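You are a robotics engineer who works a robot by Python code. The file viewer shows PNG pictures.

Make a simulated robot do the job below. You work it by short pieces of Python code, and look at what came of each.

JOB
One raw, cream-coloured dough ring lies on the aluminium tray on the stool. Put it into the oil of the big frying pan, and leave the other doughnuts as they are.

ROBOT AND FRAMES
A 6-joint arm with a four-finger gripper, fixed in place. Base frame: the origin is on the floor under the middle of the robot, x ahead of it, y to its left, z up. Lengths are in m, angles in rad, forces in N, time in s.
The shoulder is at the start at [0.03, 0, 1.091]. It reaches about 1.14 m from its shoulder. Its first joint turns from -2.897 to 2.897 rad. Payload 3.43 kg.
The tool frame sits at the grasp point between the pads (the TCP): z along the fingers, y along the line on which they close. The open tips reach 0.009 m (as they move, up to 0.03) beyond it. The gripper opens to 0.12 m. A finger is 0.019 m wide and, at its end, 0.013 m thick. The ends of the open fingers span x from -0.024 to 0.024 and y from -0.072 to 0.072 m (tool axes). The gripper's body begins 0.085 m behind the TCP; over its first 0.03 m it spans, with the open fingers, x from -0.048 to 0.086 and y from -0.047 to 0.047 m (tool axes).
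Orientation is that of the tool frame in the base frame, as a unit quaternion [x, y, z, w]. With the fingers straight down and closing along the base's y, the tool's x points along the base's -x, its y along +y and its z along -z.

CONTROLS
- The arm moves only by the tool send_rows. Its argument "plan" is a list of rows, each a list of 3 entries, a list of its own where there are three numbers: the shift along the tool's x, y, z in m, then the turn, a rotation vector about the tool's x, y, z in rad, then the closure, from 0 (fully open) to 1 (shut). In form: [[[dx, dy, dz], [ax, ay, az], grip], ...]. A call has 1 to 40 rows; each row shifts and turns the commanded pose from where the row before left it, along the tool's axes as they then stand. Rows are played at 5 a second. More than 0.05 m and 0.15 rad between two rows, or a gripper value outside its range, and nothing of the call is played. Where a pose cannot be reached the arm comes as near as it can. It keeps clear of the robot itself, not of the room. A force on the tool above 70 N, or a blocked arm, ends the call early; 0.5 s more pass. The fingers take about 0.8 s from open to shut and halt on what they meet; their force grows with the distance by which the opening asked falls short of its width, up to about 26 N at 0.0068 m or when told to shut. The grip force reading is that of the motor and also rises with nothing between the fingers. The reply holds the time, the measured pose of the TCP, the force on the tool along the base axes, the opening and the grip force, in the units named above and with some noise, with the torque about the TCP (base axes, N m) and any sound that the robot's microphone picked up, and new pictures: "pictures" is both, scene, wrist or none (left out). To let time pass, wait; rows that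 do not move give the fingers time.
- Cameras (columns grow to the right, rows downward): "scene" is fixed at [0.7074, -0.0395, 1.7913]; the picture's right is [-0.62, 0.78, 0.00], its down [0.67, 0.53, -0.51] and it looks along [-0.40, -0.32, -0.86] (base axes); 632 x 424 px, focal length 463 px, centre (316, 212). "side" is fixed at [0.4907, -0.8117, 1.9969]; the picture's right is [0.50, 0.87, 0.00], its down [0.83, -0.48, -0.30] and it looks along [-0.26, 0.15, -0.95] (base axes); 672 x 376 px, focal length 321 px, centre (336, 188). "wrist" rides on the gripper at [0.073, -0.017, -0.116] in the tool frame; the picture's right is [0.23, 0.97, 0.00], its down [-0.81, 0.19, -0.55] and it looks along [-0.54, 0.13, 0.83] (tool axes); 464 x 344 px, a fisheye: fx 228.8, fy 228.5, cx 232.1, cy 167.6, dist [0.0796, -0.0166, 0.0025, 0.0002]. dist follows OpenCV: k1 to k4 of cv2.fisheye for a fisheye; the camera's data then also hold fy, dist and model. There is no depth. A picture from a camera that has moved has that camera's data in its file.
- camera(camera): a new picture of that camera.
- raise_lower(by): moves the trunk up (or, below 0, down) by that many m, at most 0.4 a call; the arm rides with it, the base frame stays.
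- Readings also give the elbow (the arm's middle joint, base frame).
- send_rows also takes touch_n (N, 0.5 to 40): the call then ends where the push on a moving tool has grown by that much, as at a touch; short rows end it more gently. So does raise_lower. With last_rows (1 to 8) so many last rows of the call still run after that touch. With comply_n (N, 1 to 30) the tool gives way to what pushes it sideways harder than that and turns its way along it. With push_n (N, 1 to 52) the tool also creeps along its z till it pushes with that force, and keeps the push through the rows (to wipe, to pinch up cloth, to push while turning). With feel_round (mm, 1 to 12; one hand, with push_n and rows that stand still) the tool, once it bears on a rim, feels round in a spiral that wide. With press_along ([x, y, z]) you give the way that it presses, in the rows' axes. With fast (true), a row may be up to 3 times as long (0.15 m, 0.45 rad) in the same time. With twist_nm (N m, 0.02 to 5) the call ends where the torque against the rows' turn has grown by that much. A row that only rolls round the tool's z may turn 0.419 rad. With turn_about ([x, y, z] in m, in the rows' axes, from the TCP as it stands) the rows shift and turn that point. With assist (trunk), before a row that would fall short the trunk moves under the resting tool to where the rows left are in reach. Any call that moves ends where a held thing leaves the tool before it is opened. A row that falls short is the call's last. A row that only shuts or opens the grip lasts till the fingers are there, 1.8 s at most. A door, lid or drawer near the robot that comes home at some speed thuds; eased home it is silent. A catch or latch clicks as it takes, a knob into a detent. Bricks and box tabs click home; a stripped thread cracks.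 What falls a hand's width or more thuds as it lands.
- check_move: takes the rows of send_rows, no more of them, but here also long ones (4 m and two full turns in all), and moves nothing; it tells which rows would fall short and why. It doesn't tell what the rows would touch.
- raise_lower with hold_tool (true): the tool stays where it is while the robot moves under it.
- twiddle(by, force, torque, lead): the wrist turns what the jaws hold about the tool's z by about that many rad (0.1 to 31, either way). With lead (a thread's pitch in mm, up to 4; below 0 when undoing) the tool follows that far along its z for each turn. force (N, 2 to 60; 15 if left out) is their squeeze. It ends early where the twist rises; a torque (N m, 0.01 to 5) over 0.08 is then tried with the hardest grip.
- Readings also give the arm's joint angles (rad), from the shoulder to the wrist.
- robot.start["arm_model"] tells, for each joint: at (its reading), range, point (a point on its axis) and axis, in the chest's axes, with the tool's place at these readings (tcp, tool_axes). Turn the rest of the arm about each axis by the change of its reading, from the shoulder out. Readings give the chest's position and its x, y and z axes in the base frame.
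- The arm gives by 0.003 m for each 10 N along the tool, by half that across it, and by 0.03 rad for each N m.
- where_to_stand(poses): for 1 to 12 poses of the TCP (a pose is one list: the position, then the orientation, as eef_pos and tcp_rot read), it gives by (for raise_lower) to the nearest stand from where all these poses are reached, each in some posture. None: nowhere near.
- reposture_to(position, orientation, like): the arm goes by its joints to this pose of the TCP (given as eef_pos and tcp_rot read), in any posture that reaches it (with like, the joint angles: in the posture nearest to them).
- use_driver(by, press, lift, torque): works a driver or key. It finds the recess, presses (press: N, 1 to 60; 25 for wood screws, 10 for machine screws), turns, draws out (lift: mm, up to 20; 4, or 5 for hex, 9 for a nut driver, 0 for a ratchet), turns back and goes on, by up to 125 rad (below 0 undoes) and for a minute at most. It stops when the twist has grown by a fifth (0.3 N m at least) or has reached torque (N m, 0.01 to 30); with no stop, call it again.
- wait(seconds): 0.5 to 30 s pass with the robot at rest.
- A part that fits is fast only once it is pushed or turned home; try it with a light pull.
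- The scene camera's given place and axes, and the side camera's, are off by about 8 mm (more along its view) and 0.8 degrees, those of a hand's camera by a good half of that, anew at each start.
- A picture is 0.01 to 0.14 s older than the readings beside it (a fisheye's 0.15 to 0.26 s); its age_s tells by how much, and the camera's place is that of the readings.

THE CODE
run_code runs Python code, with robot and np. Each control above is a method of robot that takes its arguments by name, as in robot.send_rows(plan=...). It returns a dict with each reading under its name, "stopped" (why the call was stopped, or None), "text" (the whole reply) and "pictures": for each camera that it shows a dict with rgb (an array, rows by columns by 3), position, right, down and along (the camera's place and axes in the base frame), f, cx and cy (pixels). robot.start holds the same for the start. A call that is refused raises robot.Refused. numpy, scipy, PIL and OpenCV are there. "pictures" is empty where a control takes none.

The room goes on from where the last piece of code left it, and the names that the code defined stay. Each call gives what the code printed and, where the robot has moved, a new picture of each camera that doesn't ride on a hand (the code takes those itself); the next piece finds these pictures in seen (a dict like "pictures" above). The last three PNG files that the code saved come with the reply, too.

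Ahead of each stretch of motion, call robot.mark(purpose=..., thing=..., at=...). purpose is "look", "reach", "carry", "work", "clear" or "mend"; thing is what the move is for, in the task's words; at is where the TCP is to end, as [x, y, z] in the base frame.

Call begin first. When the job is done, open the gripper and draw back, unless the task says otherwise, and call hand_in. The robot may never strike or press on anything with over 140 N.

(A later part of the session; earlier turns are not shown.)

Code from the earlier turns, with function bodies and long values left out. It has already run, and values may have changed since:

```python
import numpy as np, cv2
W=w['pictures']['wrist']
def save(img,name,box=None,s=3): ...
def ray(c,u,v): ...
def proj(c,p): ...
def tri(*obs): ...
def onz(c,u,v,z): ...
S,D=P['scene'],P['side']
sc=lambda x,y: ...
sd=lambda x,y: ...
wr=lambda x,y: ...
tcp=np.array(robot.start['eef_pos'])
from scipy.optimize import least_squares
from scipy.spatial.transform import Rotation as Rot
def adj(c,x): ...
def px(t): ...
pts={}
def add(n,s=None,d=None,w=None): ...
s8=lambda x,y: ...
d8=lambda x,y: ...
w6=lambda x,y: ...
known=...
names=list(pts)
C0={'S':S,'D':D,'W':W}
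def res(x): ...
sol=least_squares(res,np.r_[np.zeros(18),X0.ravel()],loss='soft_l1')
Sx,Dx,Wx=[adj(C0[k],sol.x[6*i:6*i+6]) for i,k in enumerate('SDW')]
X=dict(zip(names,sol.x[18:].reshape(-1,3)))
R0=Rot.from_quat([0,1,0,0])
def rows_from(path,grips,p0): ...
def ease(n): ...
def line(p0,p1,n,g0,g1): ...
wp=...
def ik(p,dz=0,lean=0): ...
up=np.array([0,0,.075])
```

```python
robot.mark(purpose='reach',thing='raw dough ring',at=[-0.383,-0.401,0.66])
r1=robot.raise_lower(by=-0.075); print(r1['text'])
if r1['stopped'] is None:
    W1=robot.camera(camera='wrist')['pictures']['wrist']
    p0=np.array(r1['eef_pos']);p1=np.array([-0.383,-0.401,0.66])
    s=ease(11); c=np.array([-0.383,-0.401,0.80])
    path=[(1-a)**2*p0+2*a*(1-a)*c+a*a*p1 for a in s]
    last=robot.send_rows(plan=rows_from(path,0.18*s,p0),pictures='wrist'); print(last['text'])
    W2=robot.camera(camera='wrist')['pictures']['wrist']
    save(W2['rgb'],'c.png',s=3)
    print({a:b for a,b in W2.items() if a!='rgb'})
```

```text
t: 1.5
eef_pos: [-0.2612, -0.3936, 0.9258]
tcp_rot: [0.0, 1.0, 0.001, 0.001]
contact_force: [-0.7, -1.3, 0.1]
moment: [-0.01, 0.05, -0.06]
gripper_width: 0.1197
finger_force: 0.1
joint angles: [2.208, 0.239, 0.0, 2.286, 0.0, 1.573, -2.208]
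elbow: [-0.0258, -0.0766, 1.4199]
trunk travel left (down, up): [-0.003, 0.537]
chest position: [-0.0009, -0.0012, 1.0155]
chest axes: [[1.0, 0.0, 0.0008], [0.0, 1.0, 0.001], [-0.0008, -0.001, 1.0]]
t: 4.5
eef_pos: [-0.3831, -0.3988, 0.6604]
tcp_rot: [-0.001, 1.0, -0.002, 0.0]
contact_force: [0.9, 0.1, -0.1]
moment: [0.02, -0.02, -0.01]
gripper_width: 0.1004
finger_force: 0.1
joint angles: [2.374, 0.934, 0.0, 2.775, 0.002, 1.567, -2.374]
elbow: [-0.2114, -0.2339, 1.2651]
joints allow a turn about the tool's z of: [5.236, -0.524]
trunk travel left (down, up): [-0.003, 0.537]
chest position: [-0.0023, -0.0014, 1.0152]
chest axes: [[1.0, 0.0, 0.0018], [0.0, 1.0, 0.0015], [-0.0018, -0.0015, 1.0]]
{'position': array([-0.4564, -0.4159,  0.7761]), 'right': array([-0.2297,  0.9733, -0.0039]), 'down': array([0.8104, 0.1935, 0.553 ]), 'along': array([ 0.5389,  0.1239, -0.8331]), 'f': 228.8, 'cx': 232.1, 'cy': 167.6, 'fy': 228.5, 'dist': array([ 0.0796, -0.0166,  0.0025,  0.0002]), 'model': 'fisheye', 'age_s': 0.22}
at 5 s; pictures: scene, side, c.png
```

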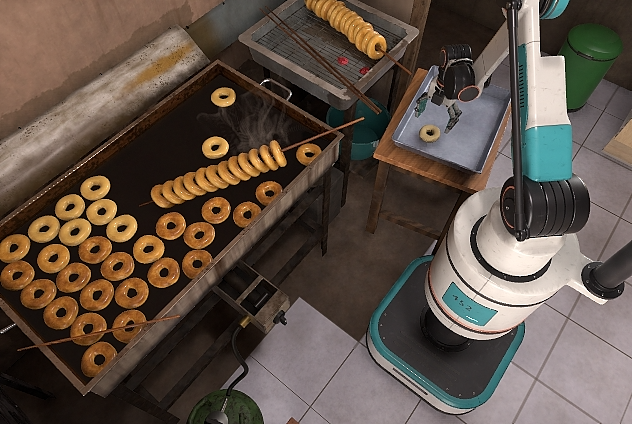

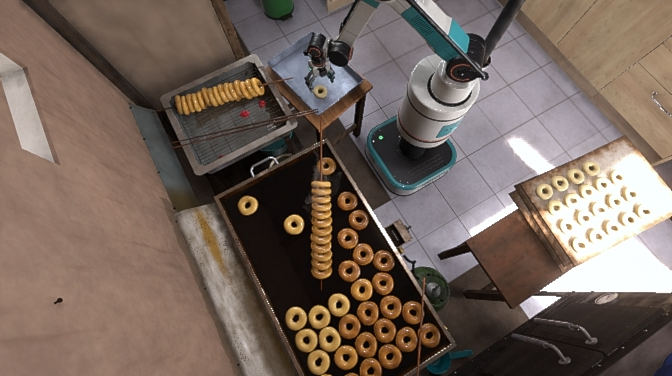

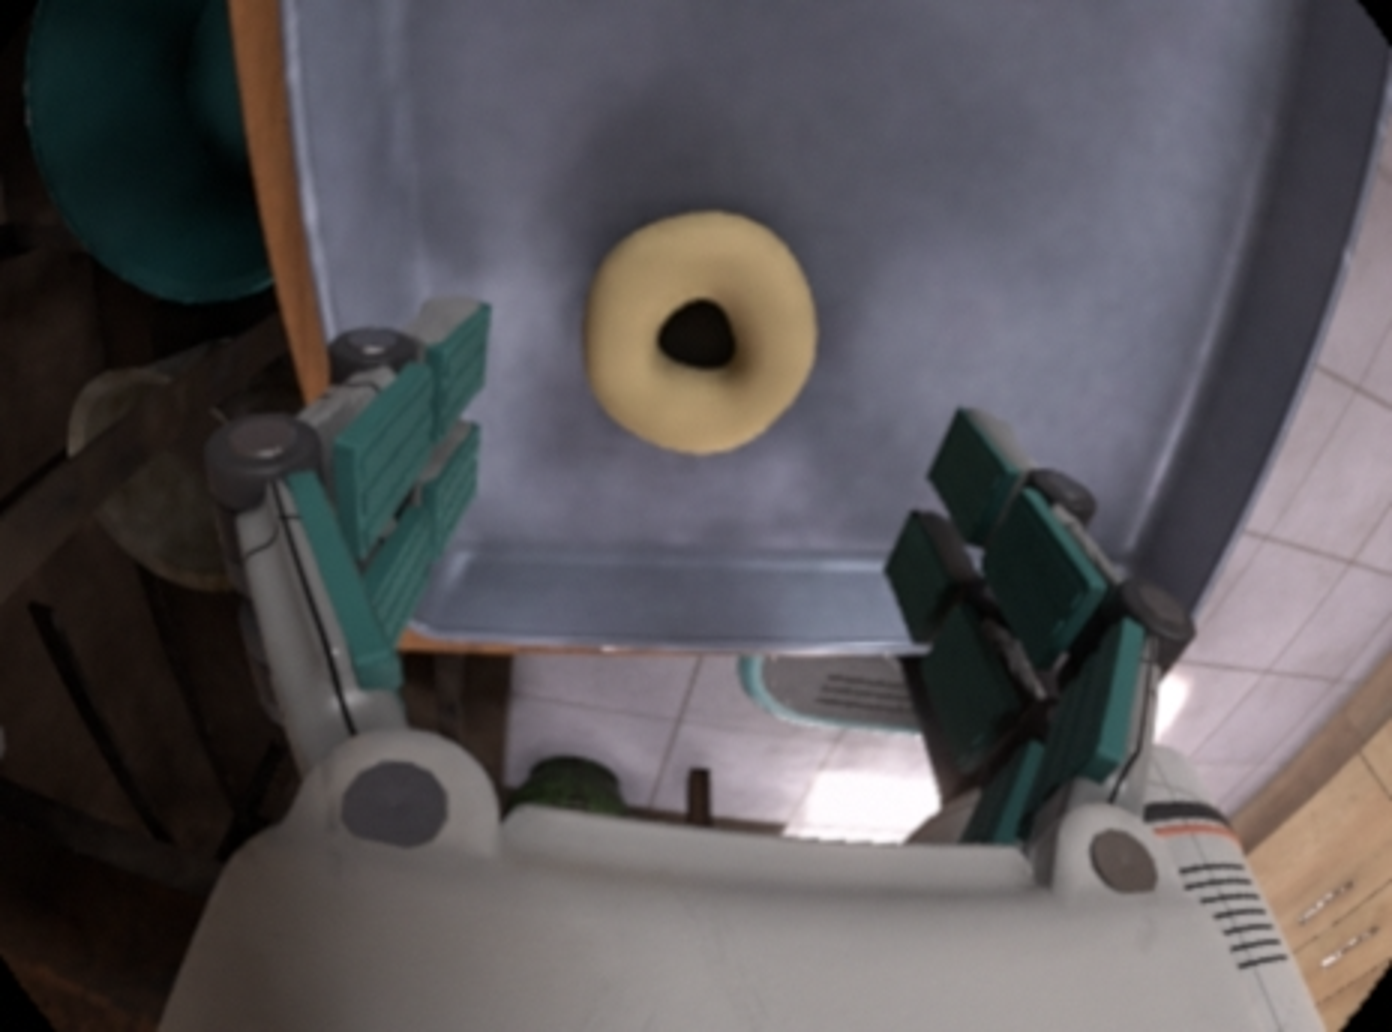

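```python
w3=lambda c,x,y:(c,x/3-.5,y/3-.5)
def ringc(c,near):
    im=c['rgb'].astype(float); m=((im[...,0]-im[...,2]>22)&(im[...,1]-im[...,2]>16)&(im[...,1]>0.72*im[...,0])).astype(np.uint8)
    cs,_=cv2.findContours(m,cv2.RETR_EXTERNAL,cv2.CHAIN_APPROX_NONE)
    cs=[k[:,0] for k in cs if len(k)>30]
    return min(cs,key=lambda k:np.linalg.norm(k.mean(0)-near))
for c in (W,W1,W2):
    k=ringc(c,proj(c,X['ring']))
    for z in (.555,.565,.575):
        q=np.array([onz(c,u,v,z) for u,v in k if v>0])[:,:2]
        s_=np.linalg.lstsq(np.c_[2*q,np.ones(len(q))],(q**2).sum(1),rcond=None)[0]
        print(z,s_[:2].round(4),round(2*np.sqrt(s_[2]+s_[:2]@s_[:2]),4),q.min(0),q.max(0))
print(tri(w3(W2,701,332),(Sx,*pts['ring']['S']),(Dx,*pts['ring']['D']),(W,*pts['ring']['W'])))
print('t1',tri(w3(W2,412,628),(W,*pts['t1']['W'])))
print('floor corner',tri(w3(W2,462,555),(W,170+187/6-.5,291/6-.5)),tri(w3(W2,1128,565),(W,170+888/6-.5,338/6-.5)))
# fingertips in tool frame
def tool_pt(c,r,x,y,ytool,s=3):
    R=Rot.from_quat(r['tcp_rot']);o,d=ray(c,x/s-.5,y/s-.5)
    o=R.inv().apply(o-np.array(r['eef_pos']));d=R.inv().apply(d)
    return (o+d*(ytool-o[1])/d[1]).round(4)
for x,y,yt in[(490,305,-.05),(484,383,-.05),(480,425,-.05),(477,490,-.05),(960,408,.05),(929,474,.05),(912,512,.05),(885,570,.05)]:
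    print(tool_pt(W2,last,x,y,yt))
for x,y,yt in[(359,261,-.06),(354,425,-.06),(843,365,.06),(774,502,.06)]:
    print(tool_pt(W,robot.start,x,y,yt,2.5))
save(seen['scene']['rgb'],'a.png',(390,60,490,160),s=10)
save(seen['side']['rgb'],'b.png',(285,30,365,110),s=10)
t=np.array(last['eef_pos'])
for dy in(-.056,.056):
    p=t+[.024,dy,-.018]
    print((proj(Sx,p)+.5-[390,60])*10,(proj(Dx,p)+.5-[285,30])*10)
```

```text
0.555 [-0.3858 -0.4009] 0.0706 [-0.4132 -0.4365] [-0.3492 -0.3657]
0.565 [-0.3849 -0.4011] 0.0694 [-0.4118 -0.436 ] [-0.349  -0.3665]
0.575 [-0.384  -0.4012] 0.0681 [-0.4105 -0.4356] [-0.3487 -0.3673]
0.555 [-0.3773 -0.3988] 0.0553 [-0.4041 -0.4354] [-0.3493 -0.3651]
0.565 [-0.3764 -0.3991] 0.0541 [-0.4027 -0.4349] [-0.349  -0.3661]
0.575 [-0.3755 -0.3993] 0.053 [-0.4013 -0.4344] [-0.3487 -0.367 ]
0.555 [-0.3784 -0.3976] 0.0816 [-0.4217 -0.436 ] [-0.3353 -0.3585]
0.565 [-0.3819 -0.3984] 0.0779 [-0.4233 -0.4351] [-0.3408 -0.3611]
0.575 [-0.3854 -0.3992] 0.0742 [-0.4248 -0.4341] [-0.3463 -0.3637]
(array([-0.3861, -0.4008,  0.5731]), [0.002, 0.003, 0.0016, 0.0008])
t1 (array([-0.2649, -0.4811,  0.6011]), [0.0007, 0.0007])
floor corner (array([-0.2828, -0.4689,  0.5751]), [0.0004, 0.0004]) (array([-0.3363, -0.204 ,  0.5736]), [0.0022, 0.0022])
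[ 0.0239 -0.05    0.0201]
[ 0.0053 -0.05    0.0213]
[-0.0051 -0.05    0.0207]
[-0.0241 -0.05    0.0221]
[0.0277 0.05   0.0109]
[0.0107 0.05   0.0113]
[0.0005 0.05   0.011 ]
[-0.0166  0.05    0.0105]
[ 0.0246 -0.06    0.0117]
[-0.0239 -0.06    0.0122]
[0.0285 0.06   0.004 ]
[-0.0162  0.06    0.0026]
[271.16952244 569.12782199] [276.79697835 624.64888544]
[562.55866736 728.73676343] [476.5189114  527.41145557]
at 5 s; pictures: a.png, b.png
```

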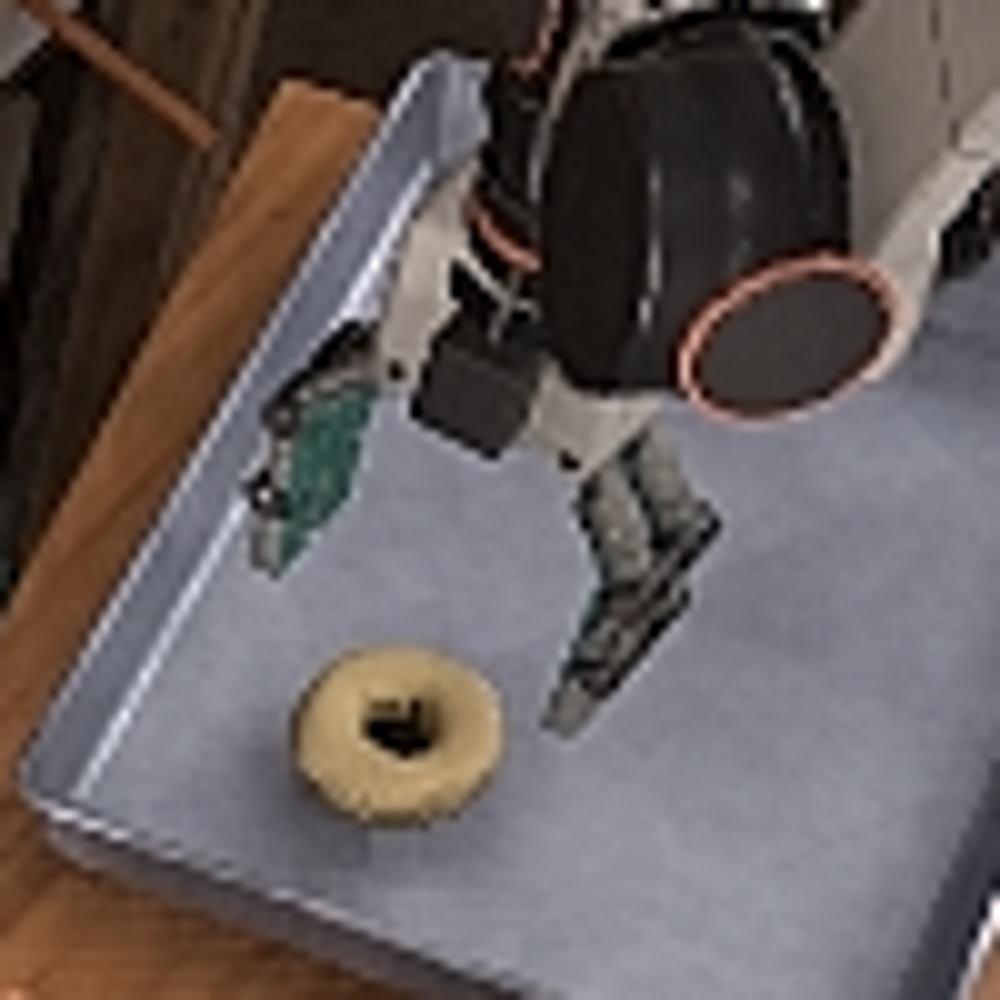

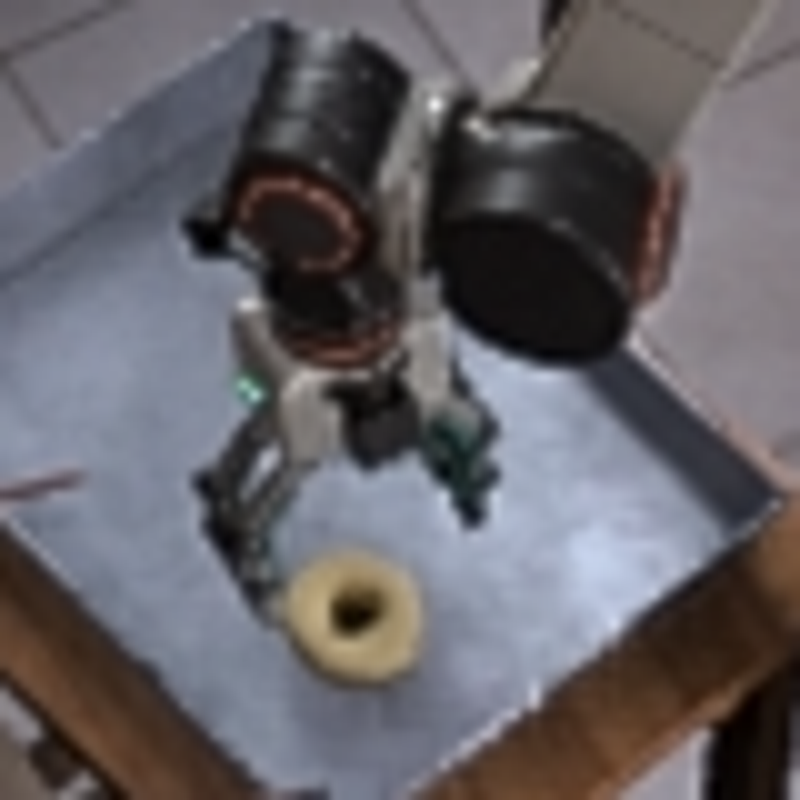

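```python
from scipy.ndimage import map_coordinates
def outline(c,cen,rmax):
    im=c['rgb'].astype(float); f=im[...,0]-im[...,2]; out=[]
    for a in np.linspace(0,2*np.pi,48,endpoint=False):
        rr=np.linspace(rmax*.5,rmax*1.25,150);u=cen[0]+rr*np.cos(a);v=cen[1]+rr*np.sin(a)
        if v.min()<0: continue
        g=map_coordinates(f,[v,u],order=1); i0=g.argmax(); th=(g[i0]*.85+g[-1])/2
        j=np.where((g<th)&(np.arange(150)>i0))[0]
        if len(j): out.append((u[j[0]],v[j[0]]))
    return np.array(out)
O={'W':outline(W,pts['ring']['W'],18),'W2':outline(W2,(233.2,110.2),42),'S':outline(S,pts['ring']['S'],11.5),'D':outline(D,pts['ring']['D'],8.5)}
tipsW2=[(490,305,.024,-.0502),(484,383,.005,-.0502),(480,425,-.005,-.0502),(477,490,-.024,-.0502),(960,408,.024,.0502),(929,474,.005,.0502),(912,512,-.005,.0502),(885,570,-.024,.0502)]
tipsW=[(359,261,.024,-.0599),(354,425,-.024,-.0599),(843,365,.024,.0599),(774,502,-.024,.0599)]
pts['t1']['W2']=px(w3(W2,412,628))
nm=[n for n in names if n!='ring']
def T(r,p): return np.array(r['eef_pos'])+Rot.from_quat(r['tcp_rot']).apply(p)
ang=np.linspace(0,2*np.pi,360,endpoint=False);circ=np.c_[np.cos(ang),np.sin(ang),0*ang]
r2=last
def res2(x):
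    C={k:adj(C0[k],x[6*i:6*i+6]) for i,k in enumerate('SDW')};C['W2']=adj(W2,x[12:18])
    cen=x[18:21];Ro=x[21];rm=x[22];tz=x[23]
    Xp=x[24:].reshape(-1,3);r=[]
    for i,k in enumerate('SDW'):
        f=1 if k!='W' else .55
        r+=list(x[6*i:6*i+3]/(.007*f))+list(x[6*i+3:6*i+6]/(.012*f))
    for n,p in zip(nm,Xp):
        for k,v in pts[n].items(): r+=list((proj(C[k],p)-v)/(.7 if k!='W2' else 2))
    for k,p,v in known: r+=list((proj(C[k],p)-v)/1.0)
    for k,dy,v in[('S',-.056,(390+26.5,60+57.3)),('S',.056,(390+55.6,60+73.4)),('D',-.056,(285+27.2,30+62.2)),('D',.056,(285+47.8,30+52.4))]:
        r+=list((proj(C[k],T(r2,[-.024,dy,tz]))+.5-v)/.8)
    for u,v,a,b in tipsW2: r+=list((proj(C['W2'],T(r2,[a,b,tz]))-[u/3-.5,v/3-.5])/1.2)
    for u,v,a,b in tipsW: r+=list((proj(C['W'],T(robot.start,[a,b,.009]))-[u/2.5-.5,v/2.5-.5])/1.2)
    for k,o_ in O.items():
        for u,v in o_[::2]:
            o,d=ray(C[k],u,v);q=cen+(Ro-rm)*circ-o
            r.append((np.linalg.norm(np.cross(q,d),axis=1).min()-rm)/(.002 if k[0]=='W' else .005))
    r.append((rm-.0125)/.003)
    for pre,sg in(('d',.004),('pan',.003),('t',.003)):
        z=np.array([p[2] for n,p in zip(nm,Xp) if n.startswith(pre)]); r+=list((z-z.mean())/sg)
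    return np.array(r)
s2=least_squares(res2,np.r_[sol.x[:18],-.385,-.4,.575,.036,.0125,.017,np.array([X[n] for n in nm]).ravel()],loss='soft_l1',x_scale=.01,max_nfev=25)
print(s2.cost,s2.x[:18].reshape(3,6).round(4),s2.x[18:24].round(4))
X2=dict(zip(nm,s2.x[24:].reshape(-1,3)))
for n in['d0','d1','d2','d3','panA','panB','skewer','skewlow','chop','t1','stool']:print(n,X2[n].round(4))
cal=s2.x[:18].copy();Sx,Dx=adj(S,cal[:6]),adj(D,cal[6:12]);cen=s2.x[18:21]
q=np.array([onz(adj(W2,cal[12:]),u,v,cen[2]) for u,v in O['W2']]);print(q.min(0),q.max(0));print(((q-cen)[:,:2]*1000).round(1).tolist())
```

```text
23.53156554729521 [[-0.003  -0.0076  0.0021 -0.0029  0.016   0.0034]
 [ 0.0027  0.0024 -0.0017 -0.0021 -0.0037  0.0037]
 [ 0.004  -0.0019 -0.0019  0.0035  0.0058 -0.0047]] [-0.3842 -0.4016  0.5766  0.0365  0.0136  0.0173]
d0 [ 0.0249 -0.9616  0.7149]
d1 [ 0.1912 -0.8333  0.7154]
d2 [ 0.0368 -0.5973  0.7175]
d3 [ 0.2141 -0.5971  0.7169]
panA [-0.0585 -0.5452  0.7561]
panB [-0.0568 -1.0598  0.7552]
skewer [-0.1335 -0.5274  0.773 ]
skewlow [ 0.466  -0.861   0.6963]
chop [-0.1979 -0.5091  0.7608]
t1 [-0.2643 -0.4819  0.5991]
stool [-0.2016 -0.5103  0.5472]
[-0.4229 -0.4364  0.5766] [-0.3445 -0.3653  0.5766]
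[[-10.6, 34.5], [-5.8, 35.5], [-0.9, 36.3], [4.1, 36.0], [9.0, 35.1], [13.9, 34.0], [18.4, 31.8], [23.0, 29.6], [27.4, 26.9], [31.3, 23.4], [34.8, 19.5], [37.1, 14.8], [39.1, 9.9], [39.7, 4.6], [39.5, -0.7], [38.7, -5.9], [37.2, -11.0], [35.1, -15.8], [32.6, -20.5], [28.9, -24.5], [24.9, -28.0], [20.2, -30.6], [15.1, -32.3], [10.1, -33.4], [5.3, -34.3], [0.4, -34.7], [-4.4, -34.8], [-9.1, -34.2], [-13.8, -33.3], [-18.2, -31.7], [-22.1, -29.2], [-25.8, -26.5], [-29.0, -23.3], [-31.6, -19.8], [-33.8, -16.0], [-35.7, -12.1], [-37.1, -7.9], [-38.6, -3.7], [-38.7, 0.8], [-38.7, 5.3], [-37.7, 9.8], [-35.8, 14.0], [-33.5, 18.1], [-30.4, 21.6], [-27.1, 24.9], [-23.3, 27.8], [-19.4, 30.3], [-15.1, 32.6]]
at 5 s; pictures: none, as the robot has not moved
```

```python
g=[-0.384,-0.401,0.593]
robot.mark(purpose='reach',thing='raw dough ring',at=g)
last=robot.send_rows(plan=line(last['eef_pos'],g,6,.18,.26),pictures='wrist'); print(last['text'])
r3=last
W3=robot.camera(camera='wrist')['pictures']['wrist']; save(W3['rgb'],'c.png',s=3)
c3=adj(W3,cal[12:]); O['W3']=outline(W3,proj(c3,cen),58)
for z in(.568,.572,.576,.58):
    for k,c in(('W2',adj(W2,cal[12:])),('W3',c3)):
        q=np.array([onz(c,u,v,z) for u,v in O[k]]);print(z,k,((q.min(0)+q.max(0))/2).round(4),(q.max(0)-q.min(0)).round(4))
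```

```text
t: 6.3
eef_pos: [-0.3839, -0.4023, 0.5911]
tcp_rot: [0.0, 1.0, 0.0, 0.001]
contact_force: [0.2, 0.0, -0.6]
moment: [0.0, 0.01, -0.02]
gripper_width: 0.0883
finger_force: 0.1
joint angles: [2.37, 1.094, 0.0, 2.864, 0.002, 1.569, -2.372]
elbow: [-0.2346, -0.2583, 1.2053]
joints allow a turn about the tool's z of: [5.236, -0.524]
trunk travel left (down, up): [-0.003, 0.537]
chest position: [-0.0024, -0.0016, 1.0152]
chest axes: [[1.0, 0.0, 0.002], [0.0, 1.0, 0.0017], [-0.002, -0.0017, 1.0]]
0.568 W2 [-0.3807 -0.4002  0.568 ] [0.0818 0.0741 0.    ]
0.568 W3 [-0.3808 -0.3999  0.568 ] [0.083 0.074 0.   ]
0.572 W2 [-0.3821 -0.4004  0.572 ] [0.0802 0.0727 0.    ]
0.572 W3 [-0.3829 -0.4005  0.572 ] [0.0806 0.0719 0.    ]
0.576 W2 [-0.3835 -0.4008  0.576 ] [0.0786 0.0712 0.    ]
0.576 W3 [-0.385  -0.4012  0.576 ] [0.0781 0.0697 0.    ]
0.58 W2 [-0.3849 -0.4011  0.58  ] [0.077  0.0698 0.    ]
0.58 W3 [-0.3872 -0.4018  0.58  ] [0.0757 0.0676 0.    ]
at 6 s; pictures: scene, side, c.png
```

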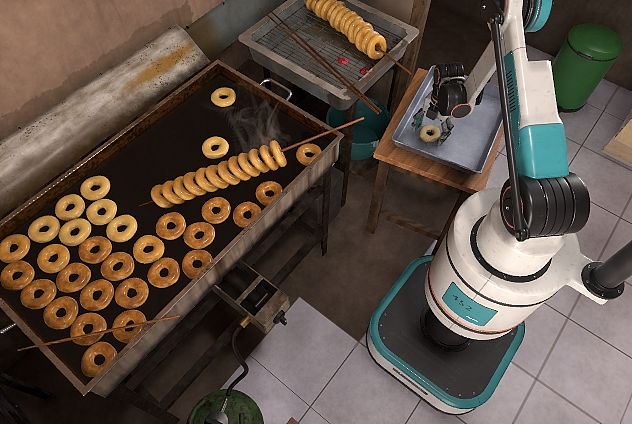

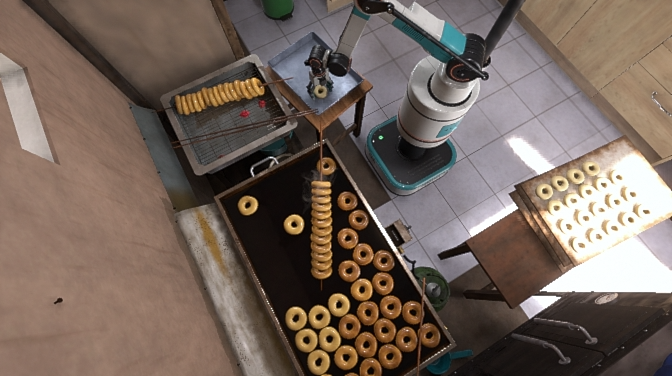

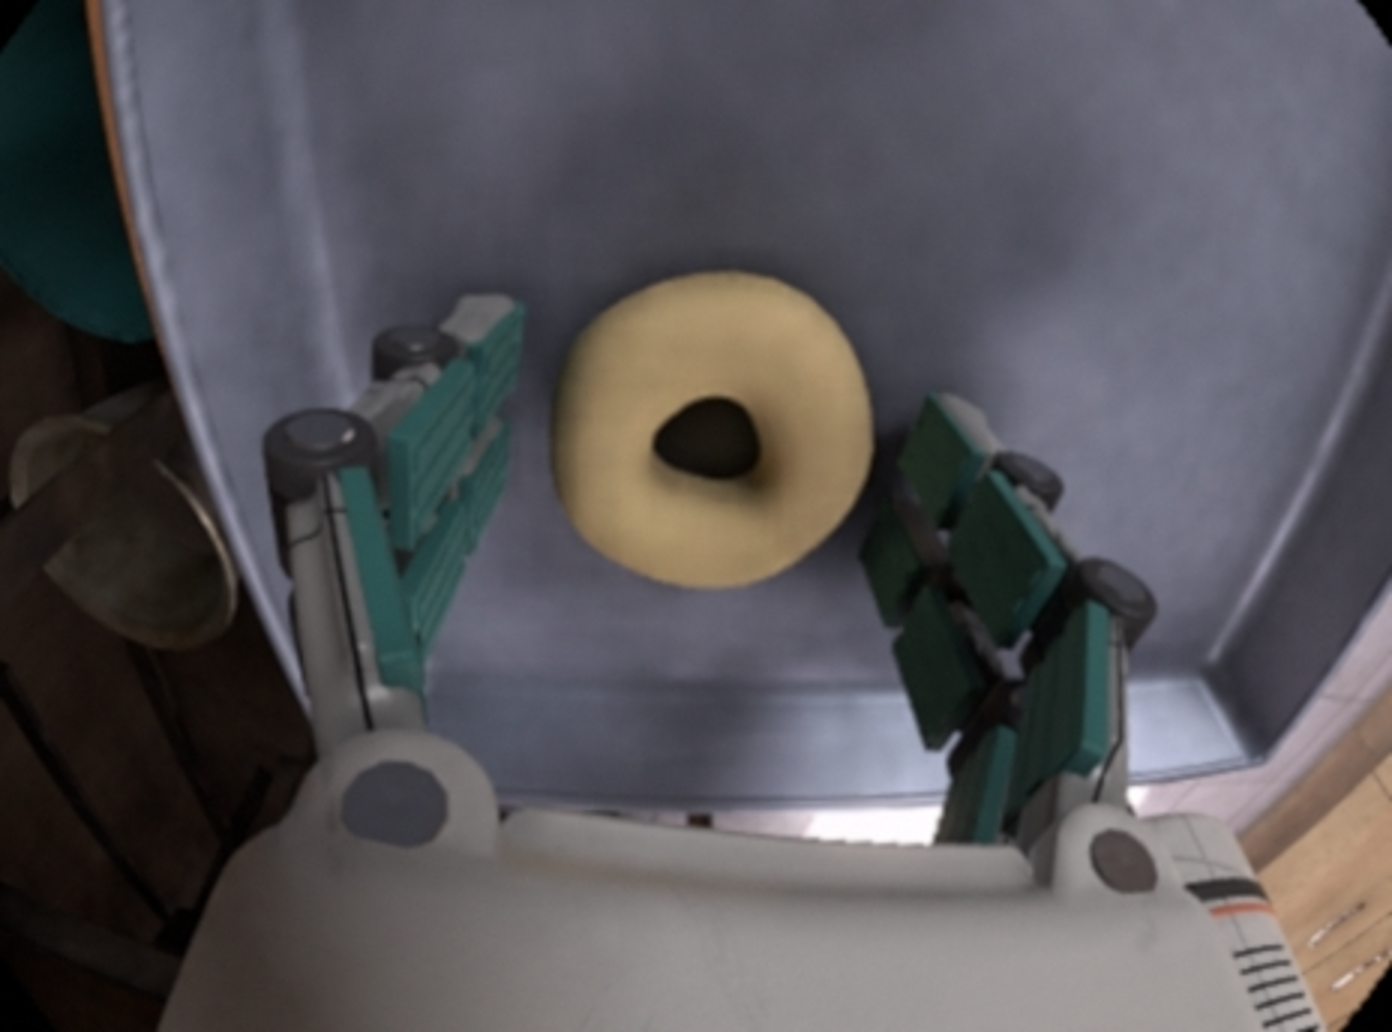

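```python
g=np.array([-0.3815,-0.4005,0.586])
robot.mark(purpose='reach',thing='raw dough ring',at=g.tolist())
p0=np.array(last['eef_pos'])
last=robot.send_rows(plan=rows_from([(p0+g)/2,g,g,g,g],[.29,.33,.37,.41,.41],p0),pictures='wrist'); print(last['text'])
W4=robot.camera(camera='wrist')['pictures']['wrist']; save(W4['rgb'],'c.png',s=3)
```

```text
t: 7.9
eef_pos: [-0.3823, -0.3992, 0.5901]
tcp_rot: [0.0, 1.0, 0.0, 0.0]
contact_force: [1.5, 1.0, 11.7]
mean force: [0.12, 0.09, 9.35]
moment: [-0.03, 0.01, 0.01]
gripper_width: 0.07
finger_force: 3.2
joint angles: [2.37, 1.098, 0.0, 2.875, 0.0, 1.569, -2.372]
elbow: [-0.2349, -0.2591, 1.2051]
joints allow a turn about the tool's z of: [5.236, -0.524]
trunk travel left (down, up): [-0.003, 0.537]
chest position: [-0.0018, -0.001, 1.0153]
chest axes: [[1.0, 0.0, 0.0014], [0.0, 1.0, 0.0011], [-0.0014, -0.0011, 1.0]]
at 8 s; pictures: scene, side, c.png
```

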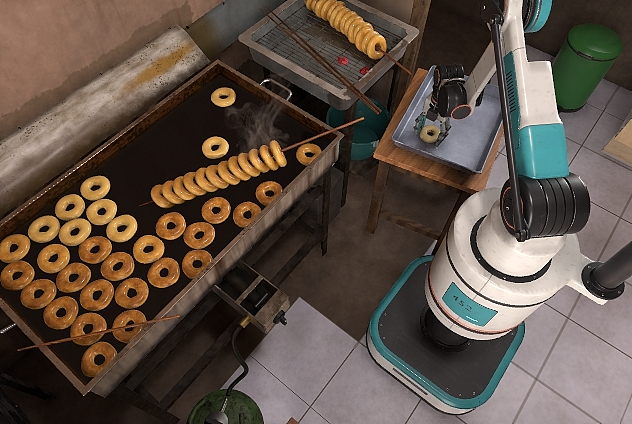

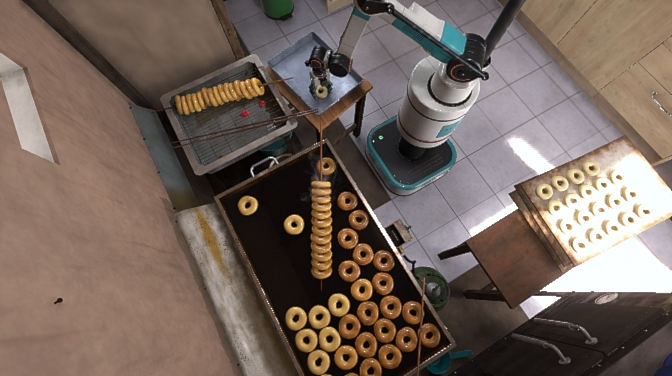

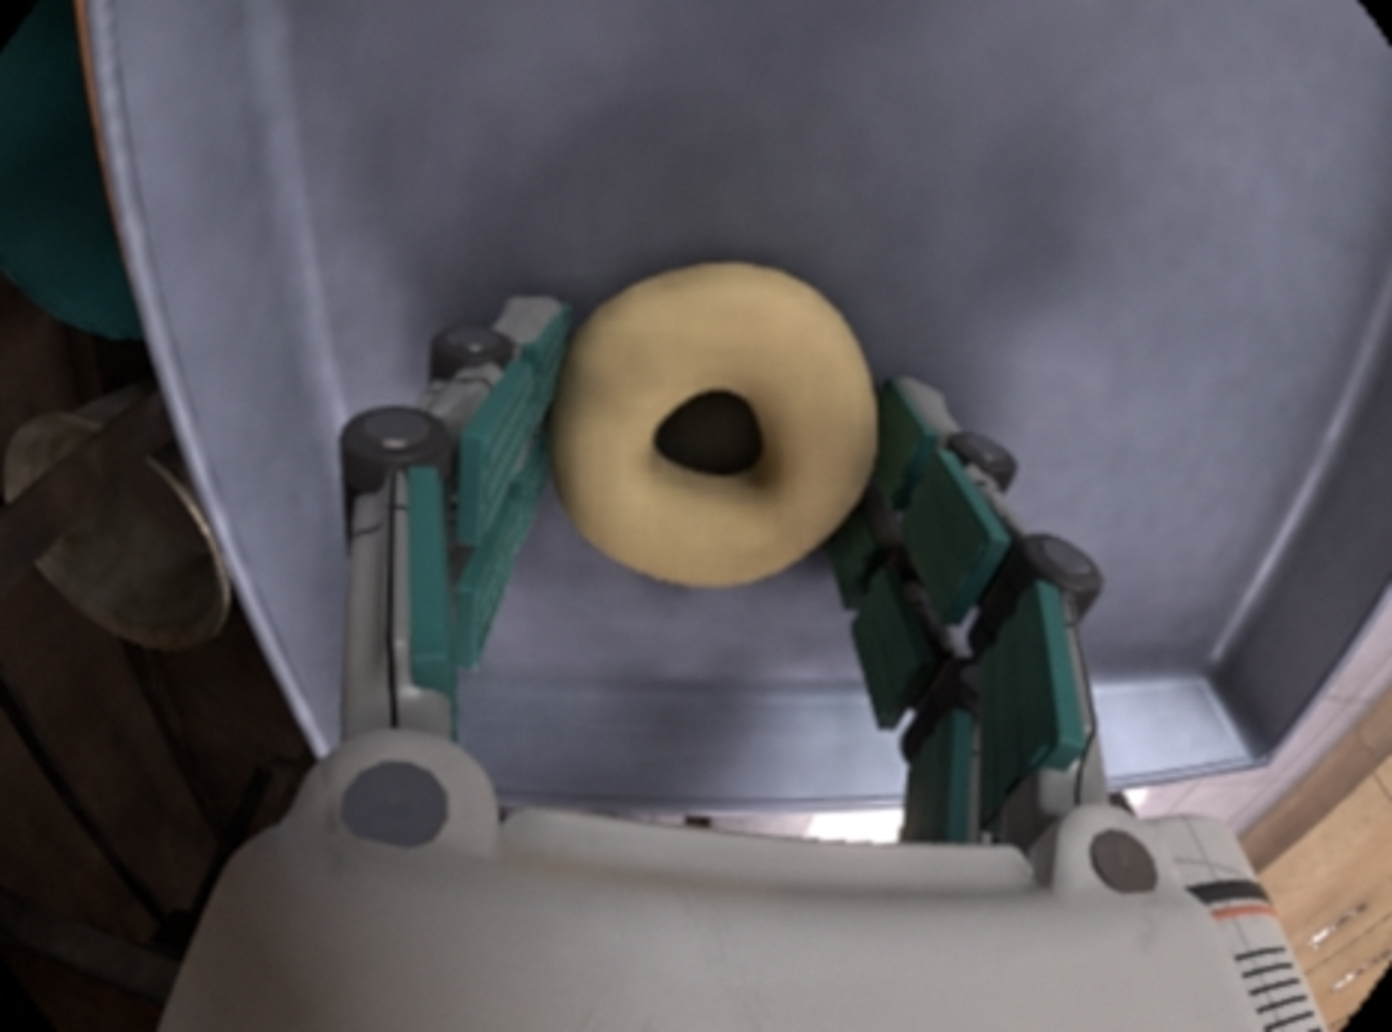

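```python
robot.mark(purpose='reach',thing='raw dough ring',at=[-0.383,-0.400,0.595])
last=robot.send_rows(plan=[[[0.001,0,-0.009],[0,0,0],.41],[[0,0,0],[0,0,0],.445]],pictures='wrist'); print(last['text'])
r5=last
W5=robot.camera(camera='wrist')['pictures']['wrist']; save(W5['rgb'],'c.png',s=3)
```

```text
t: 8.6
eef_pos: [-0.381, -0.4013, 0.5956]
tcp_rot: [0.0, 1.0, 0.0, 0.001]
contact_force: [0.5, -0.5, -0.2]
moment: [0.01, 0.01, -0.03]
gripper_width: 0.0652
finger_force: 0.5
joint angles: [2.37, 1.084, 0.0, 2.866, 0.0, 1.571, -2.372]
elbow: [-0.2351, -0.2564, 1.2108]
joints allow a turn about the tool's z of: [5.236, -0.524]
trunk travel left (down, up): [-0.003, 0.537]
chest position: [-0.0024, -0.0016, 1.0151]
chest axes: [[1.0, 0.0, 0.0019], [0.0, 1.0, 0.0017], [-0.0019, -0.0017, 1.0]]
at 9 s; pictures: scene, side, c.png
```

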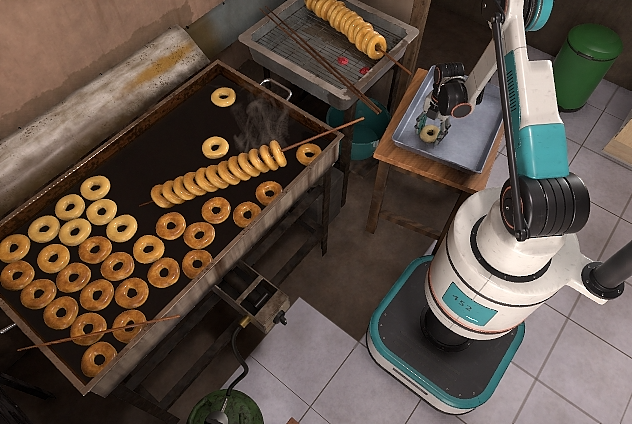

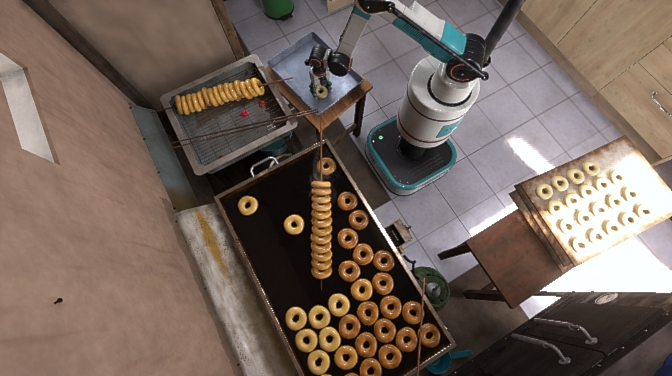

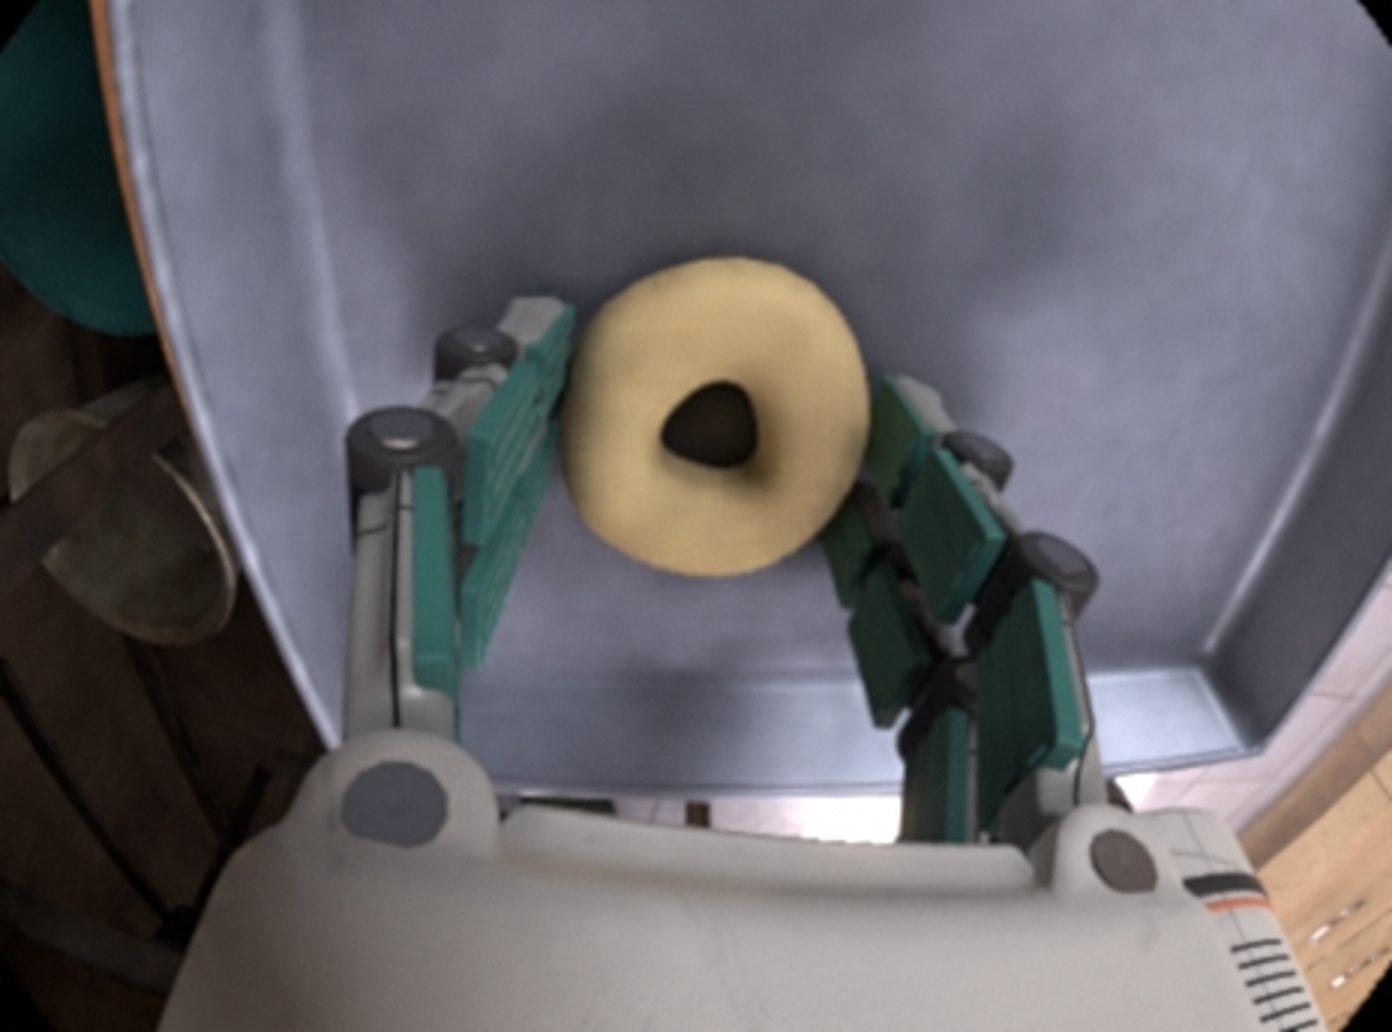

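```python
last=robot.send_rows(plan=[[[0,0,0],[0,0,0],.51]],pictures='wrist'); print(last['text'])
r6=last
W6=robot.camera(camera='wrist')['pictures']['wrist']; save(W6['rgb'],'c.png',s=3)
```

```text
t: 9.2
eef_pos: [-0.3808, -0.4013, 0.5961]
tcp_rot: [0.0, 1.0, 0.0, 0.001]
contact_force: [0.3, 0.2, 0.2]
mean force: [0.09, -0.08, -0.28]
moment: [-0.03, -0.02, -0.01]
gripper_width: 0.056
finger_force: 1.5
joint angles: [2.37, 1.082, 0.0, 2.864, 0.0, 1.571, -2.372]
elbow: [-0.2351, -0.2564, 1.2108]
joints allow a turn about the tool's z of: [5.236, -0.524]
trunk travel left (down, up): [-0.003, 0.537]
chest position: [-0.0024, -0.0016, 1.0152]
chest axes: [[1.0, 0.0, 0.0019], [0.0, 1.0, 0.0017], [-0.0019, -0.0017, 1.0]]
at 9 s; pictures: scene, side, c.png
```

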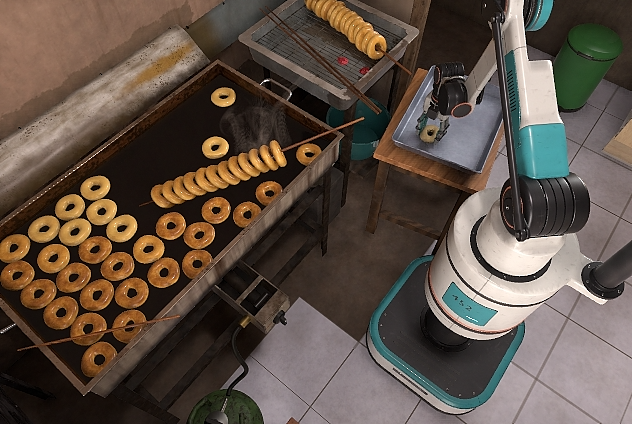

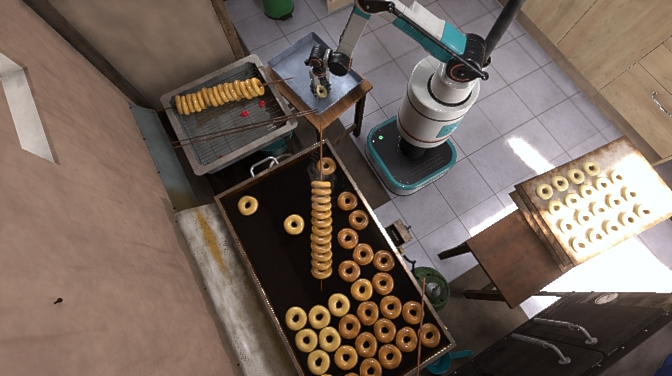

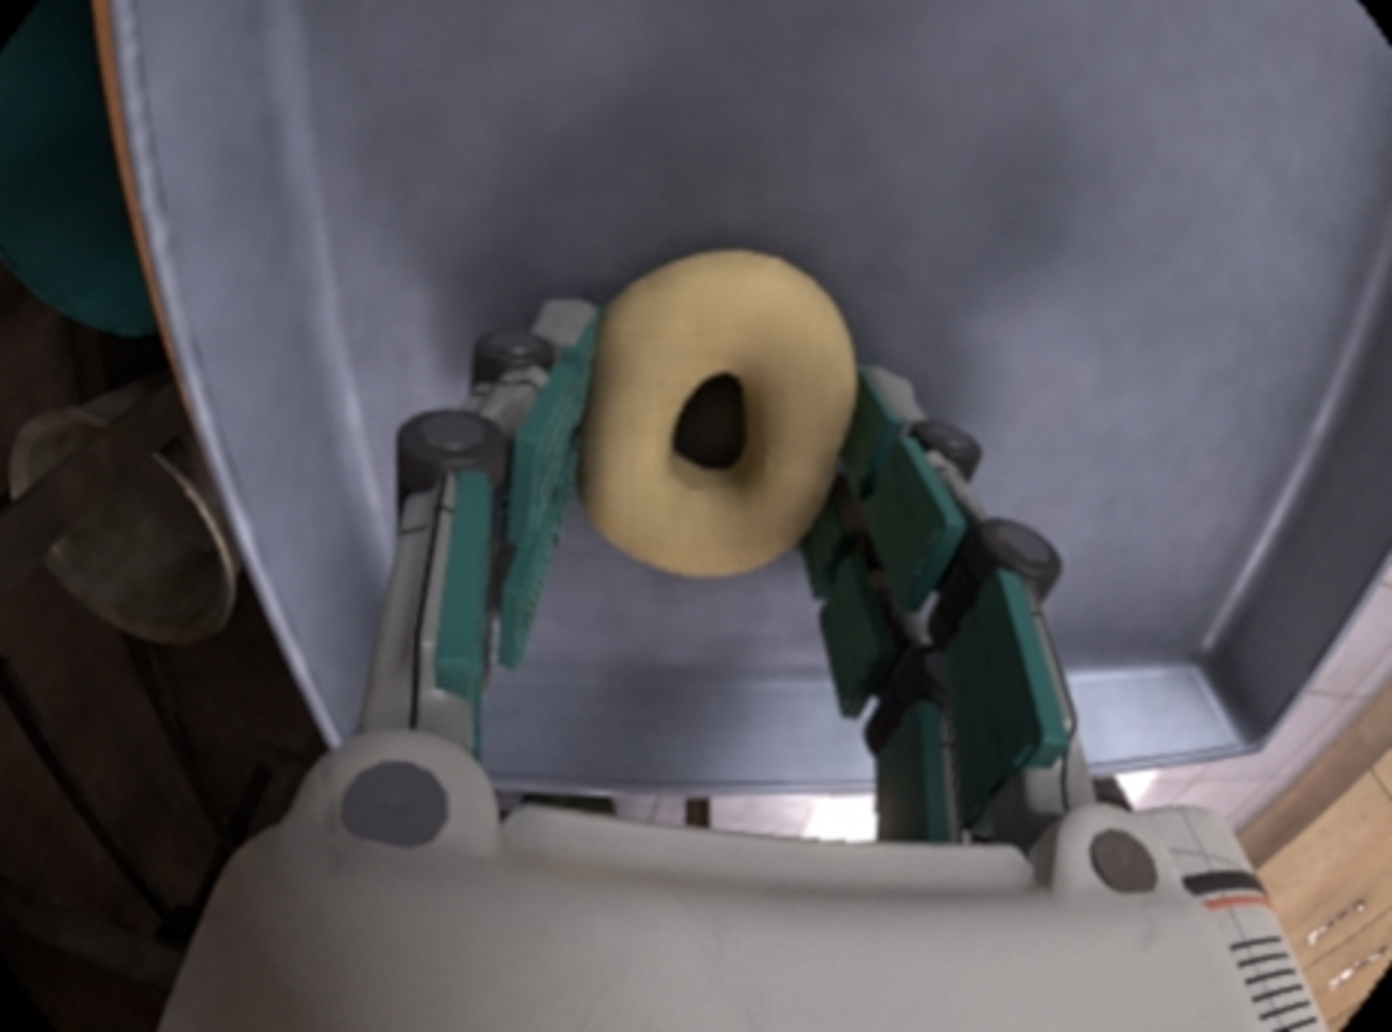

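```python
robot.mark(purpose='carry',thing='raw dough ring',at=[-0.378,-0.401,0.69])
last=robot.send_rows(plan=line(last['eef_pos'],[-0.378,-0.401,0.69],6,.51,.51),pictures='wrist'); print(last['text'])
r7=last
W7=robot.camera(camera='wrist')['pictures']['wrist']; save(W7['rgb'],'c.png',s=3)
save(robot.camera(camera='scene')['pictures']['scene']['rgb'],'a.png',(390,55,490,155),s=9)
```

```text
t: 10.8
eef_pos: [-0.3807, -0.3981, 0.6901]
tcp_rot: [0.0, 1.0, 0.0, 0.001]
contact_force: [-0.3, -0.3, -0.5]
moment: [0.0, 0.02, -0.02]
gripper_width: 0.0555
finger_force: 1.5
joint angles: [2.37, 0.86, 0.0, 2.726, 0.0, 1.573, -2.37]
elbow: [-0.1938, -0.2196, 1.2901]
joints allow a turn about the tool's z of: [5.236, -0.524]
trunk travel left (down, up): [-0.003, 0.537]
chest position: [-0.0022, -0.0014, 1.0152]
chest axes: [[1.0, 0.0, 0.0018], [0.0, 1.0, 0.0015], [-0.0018, -0.0015, 1.0]]
at 11 s; pictures: scene, side, c.png, a.png
```

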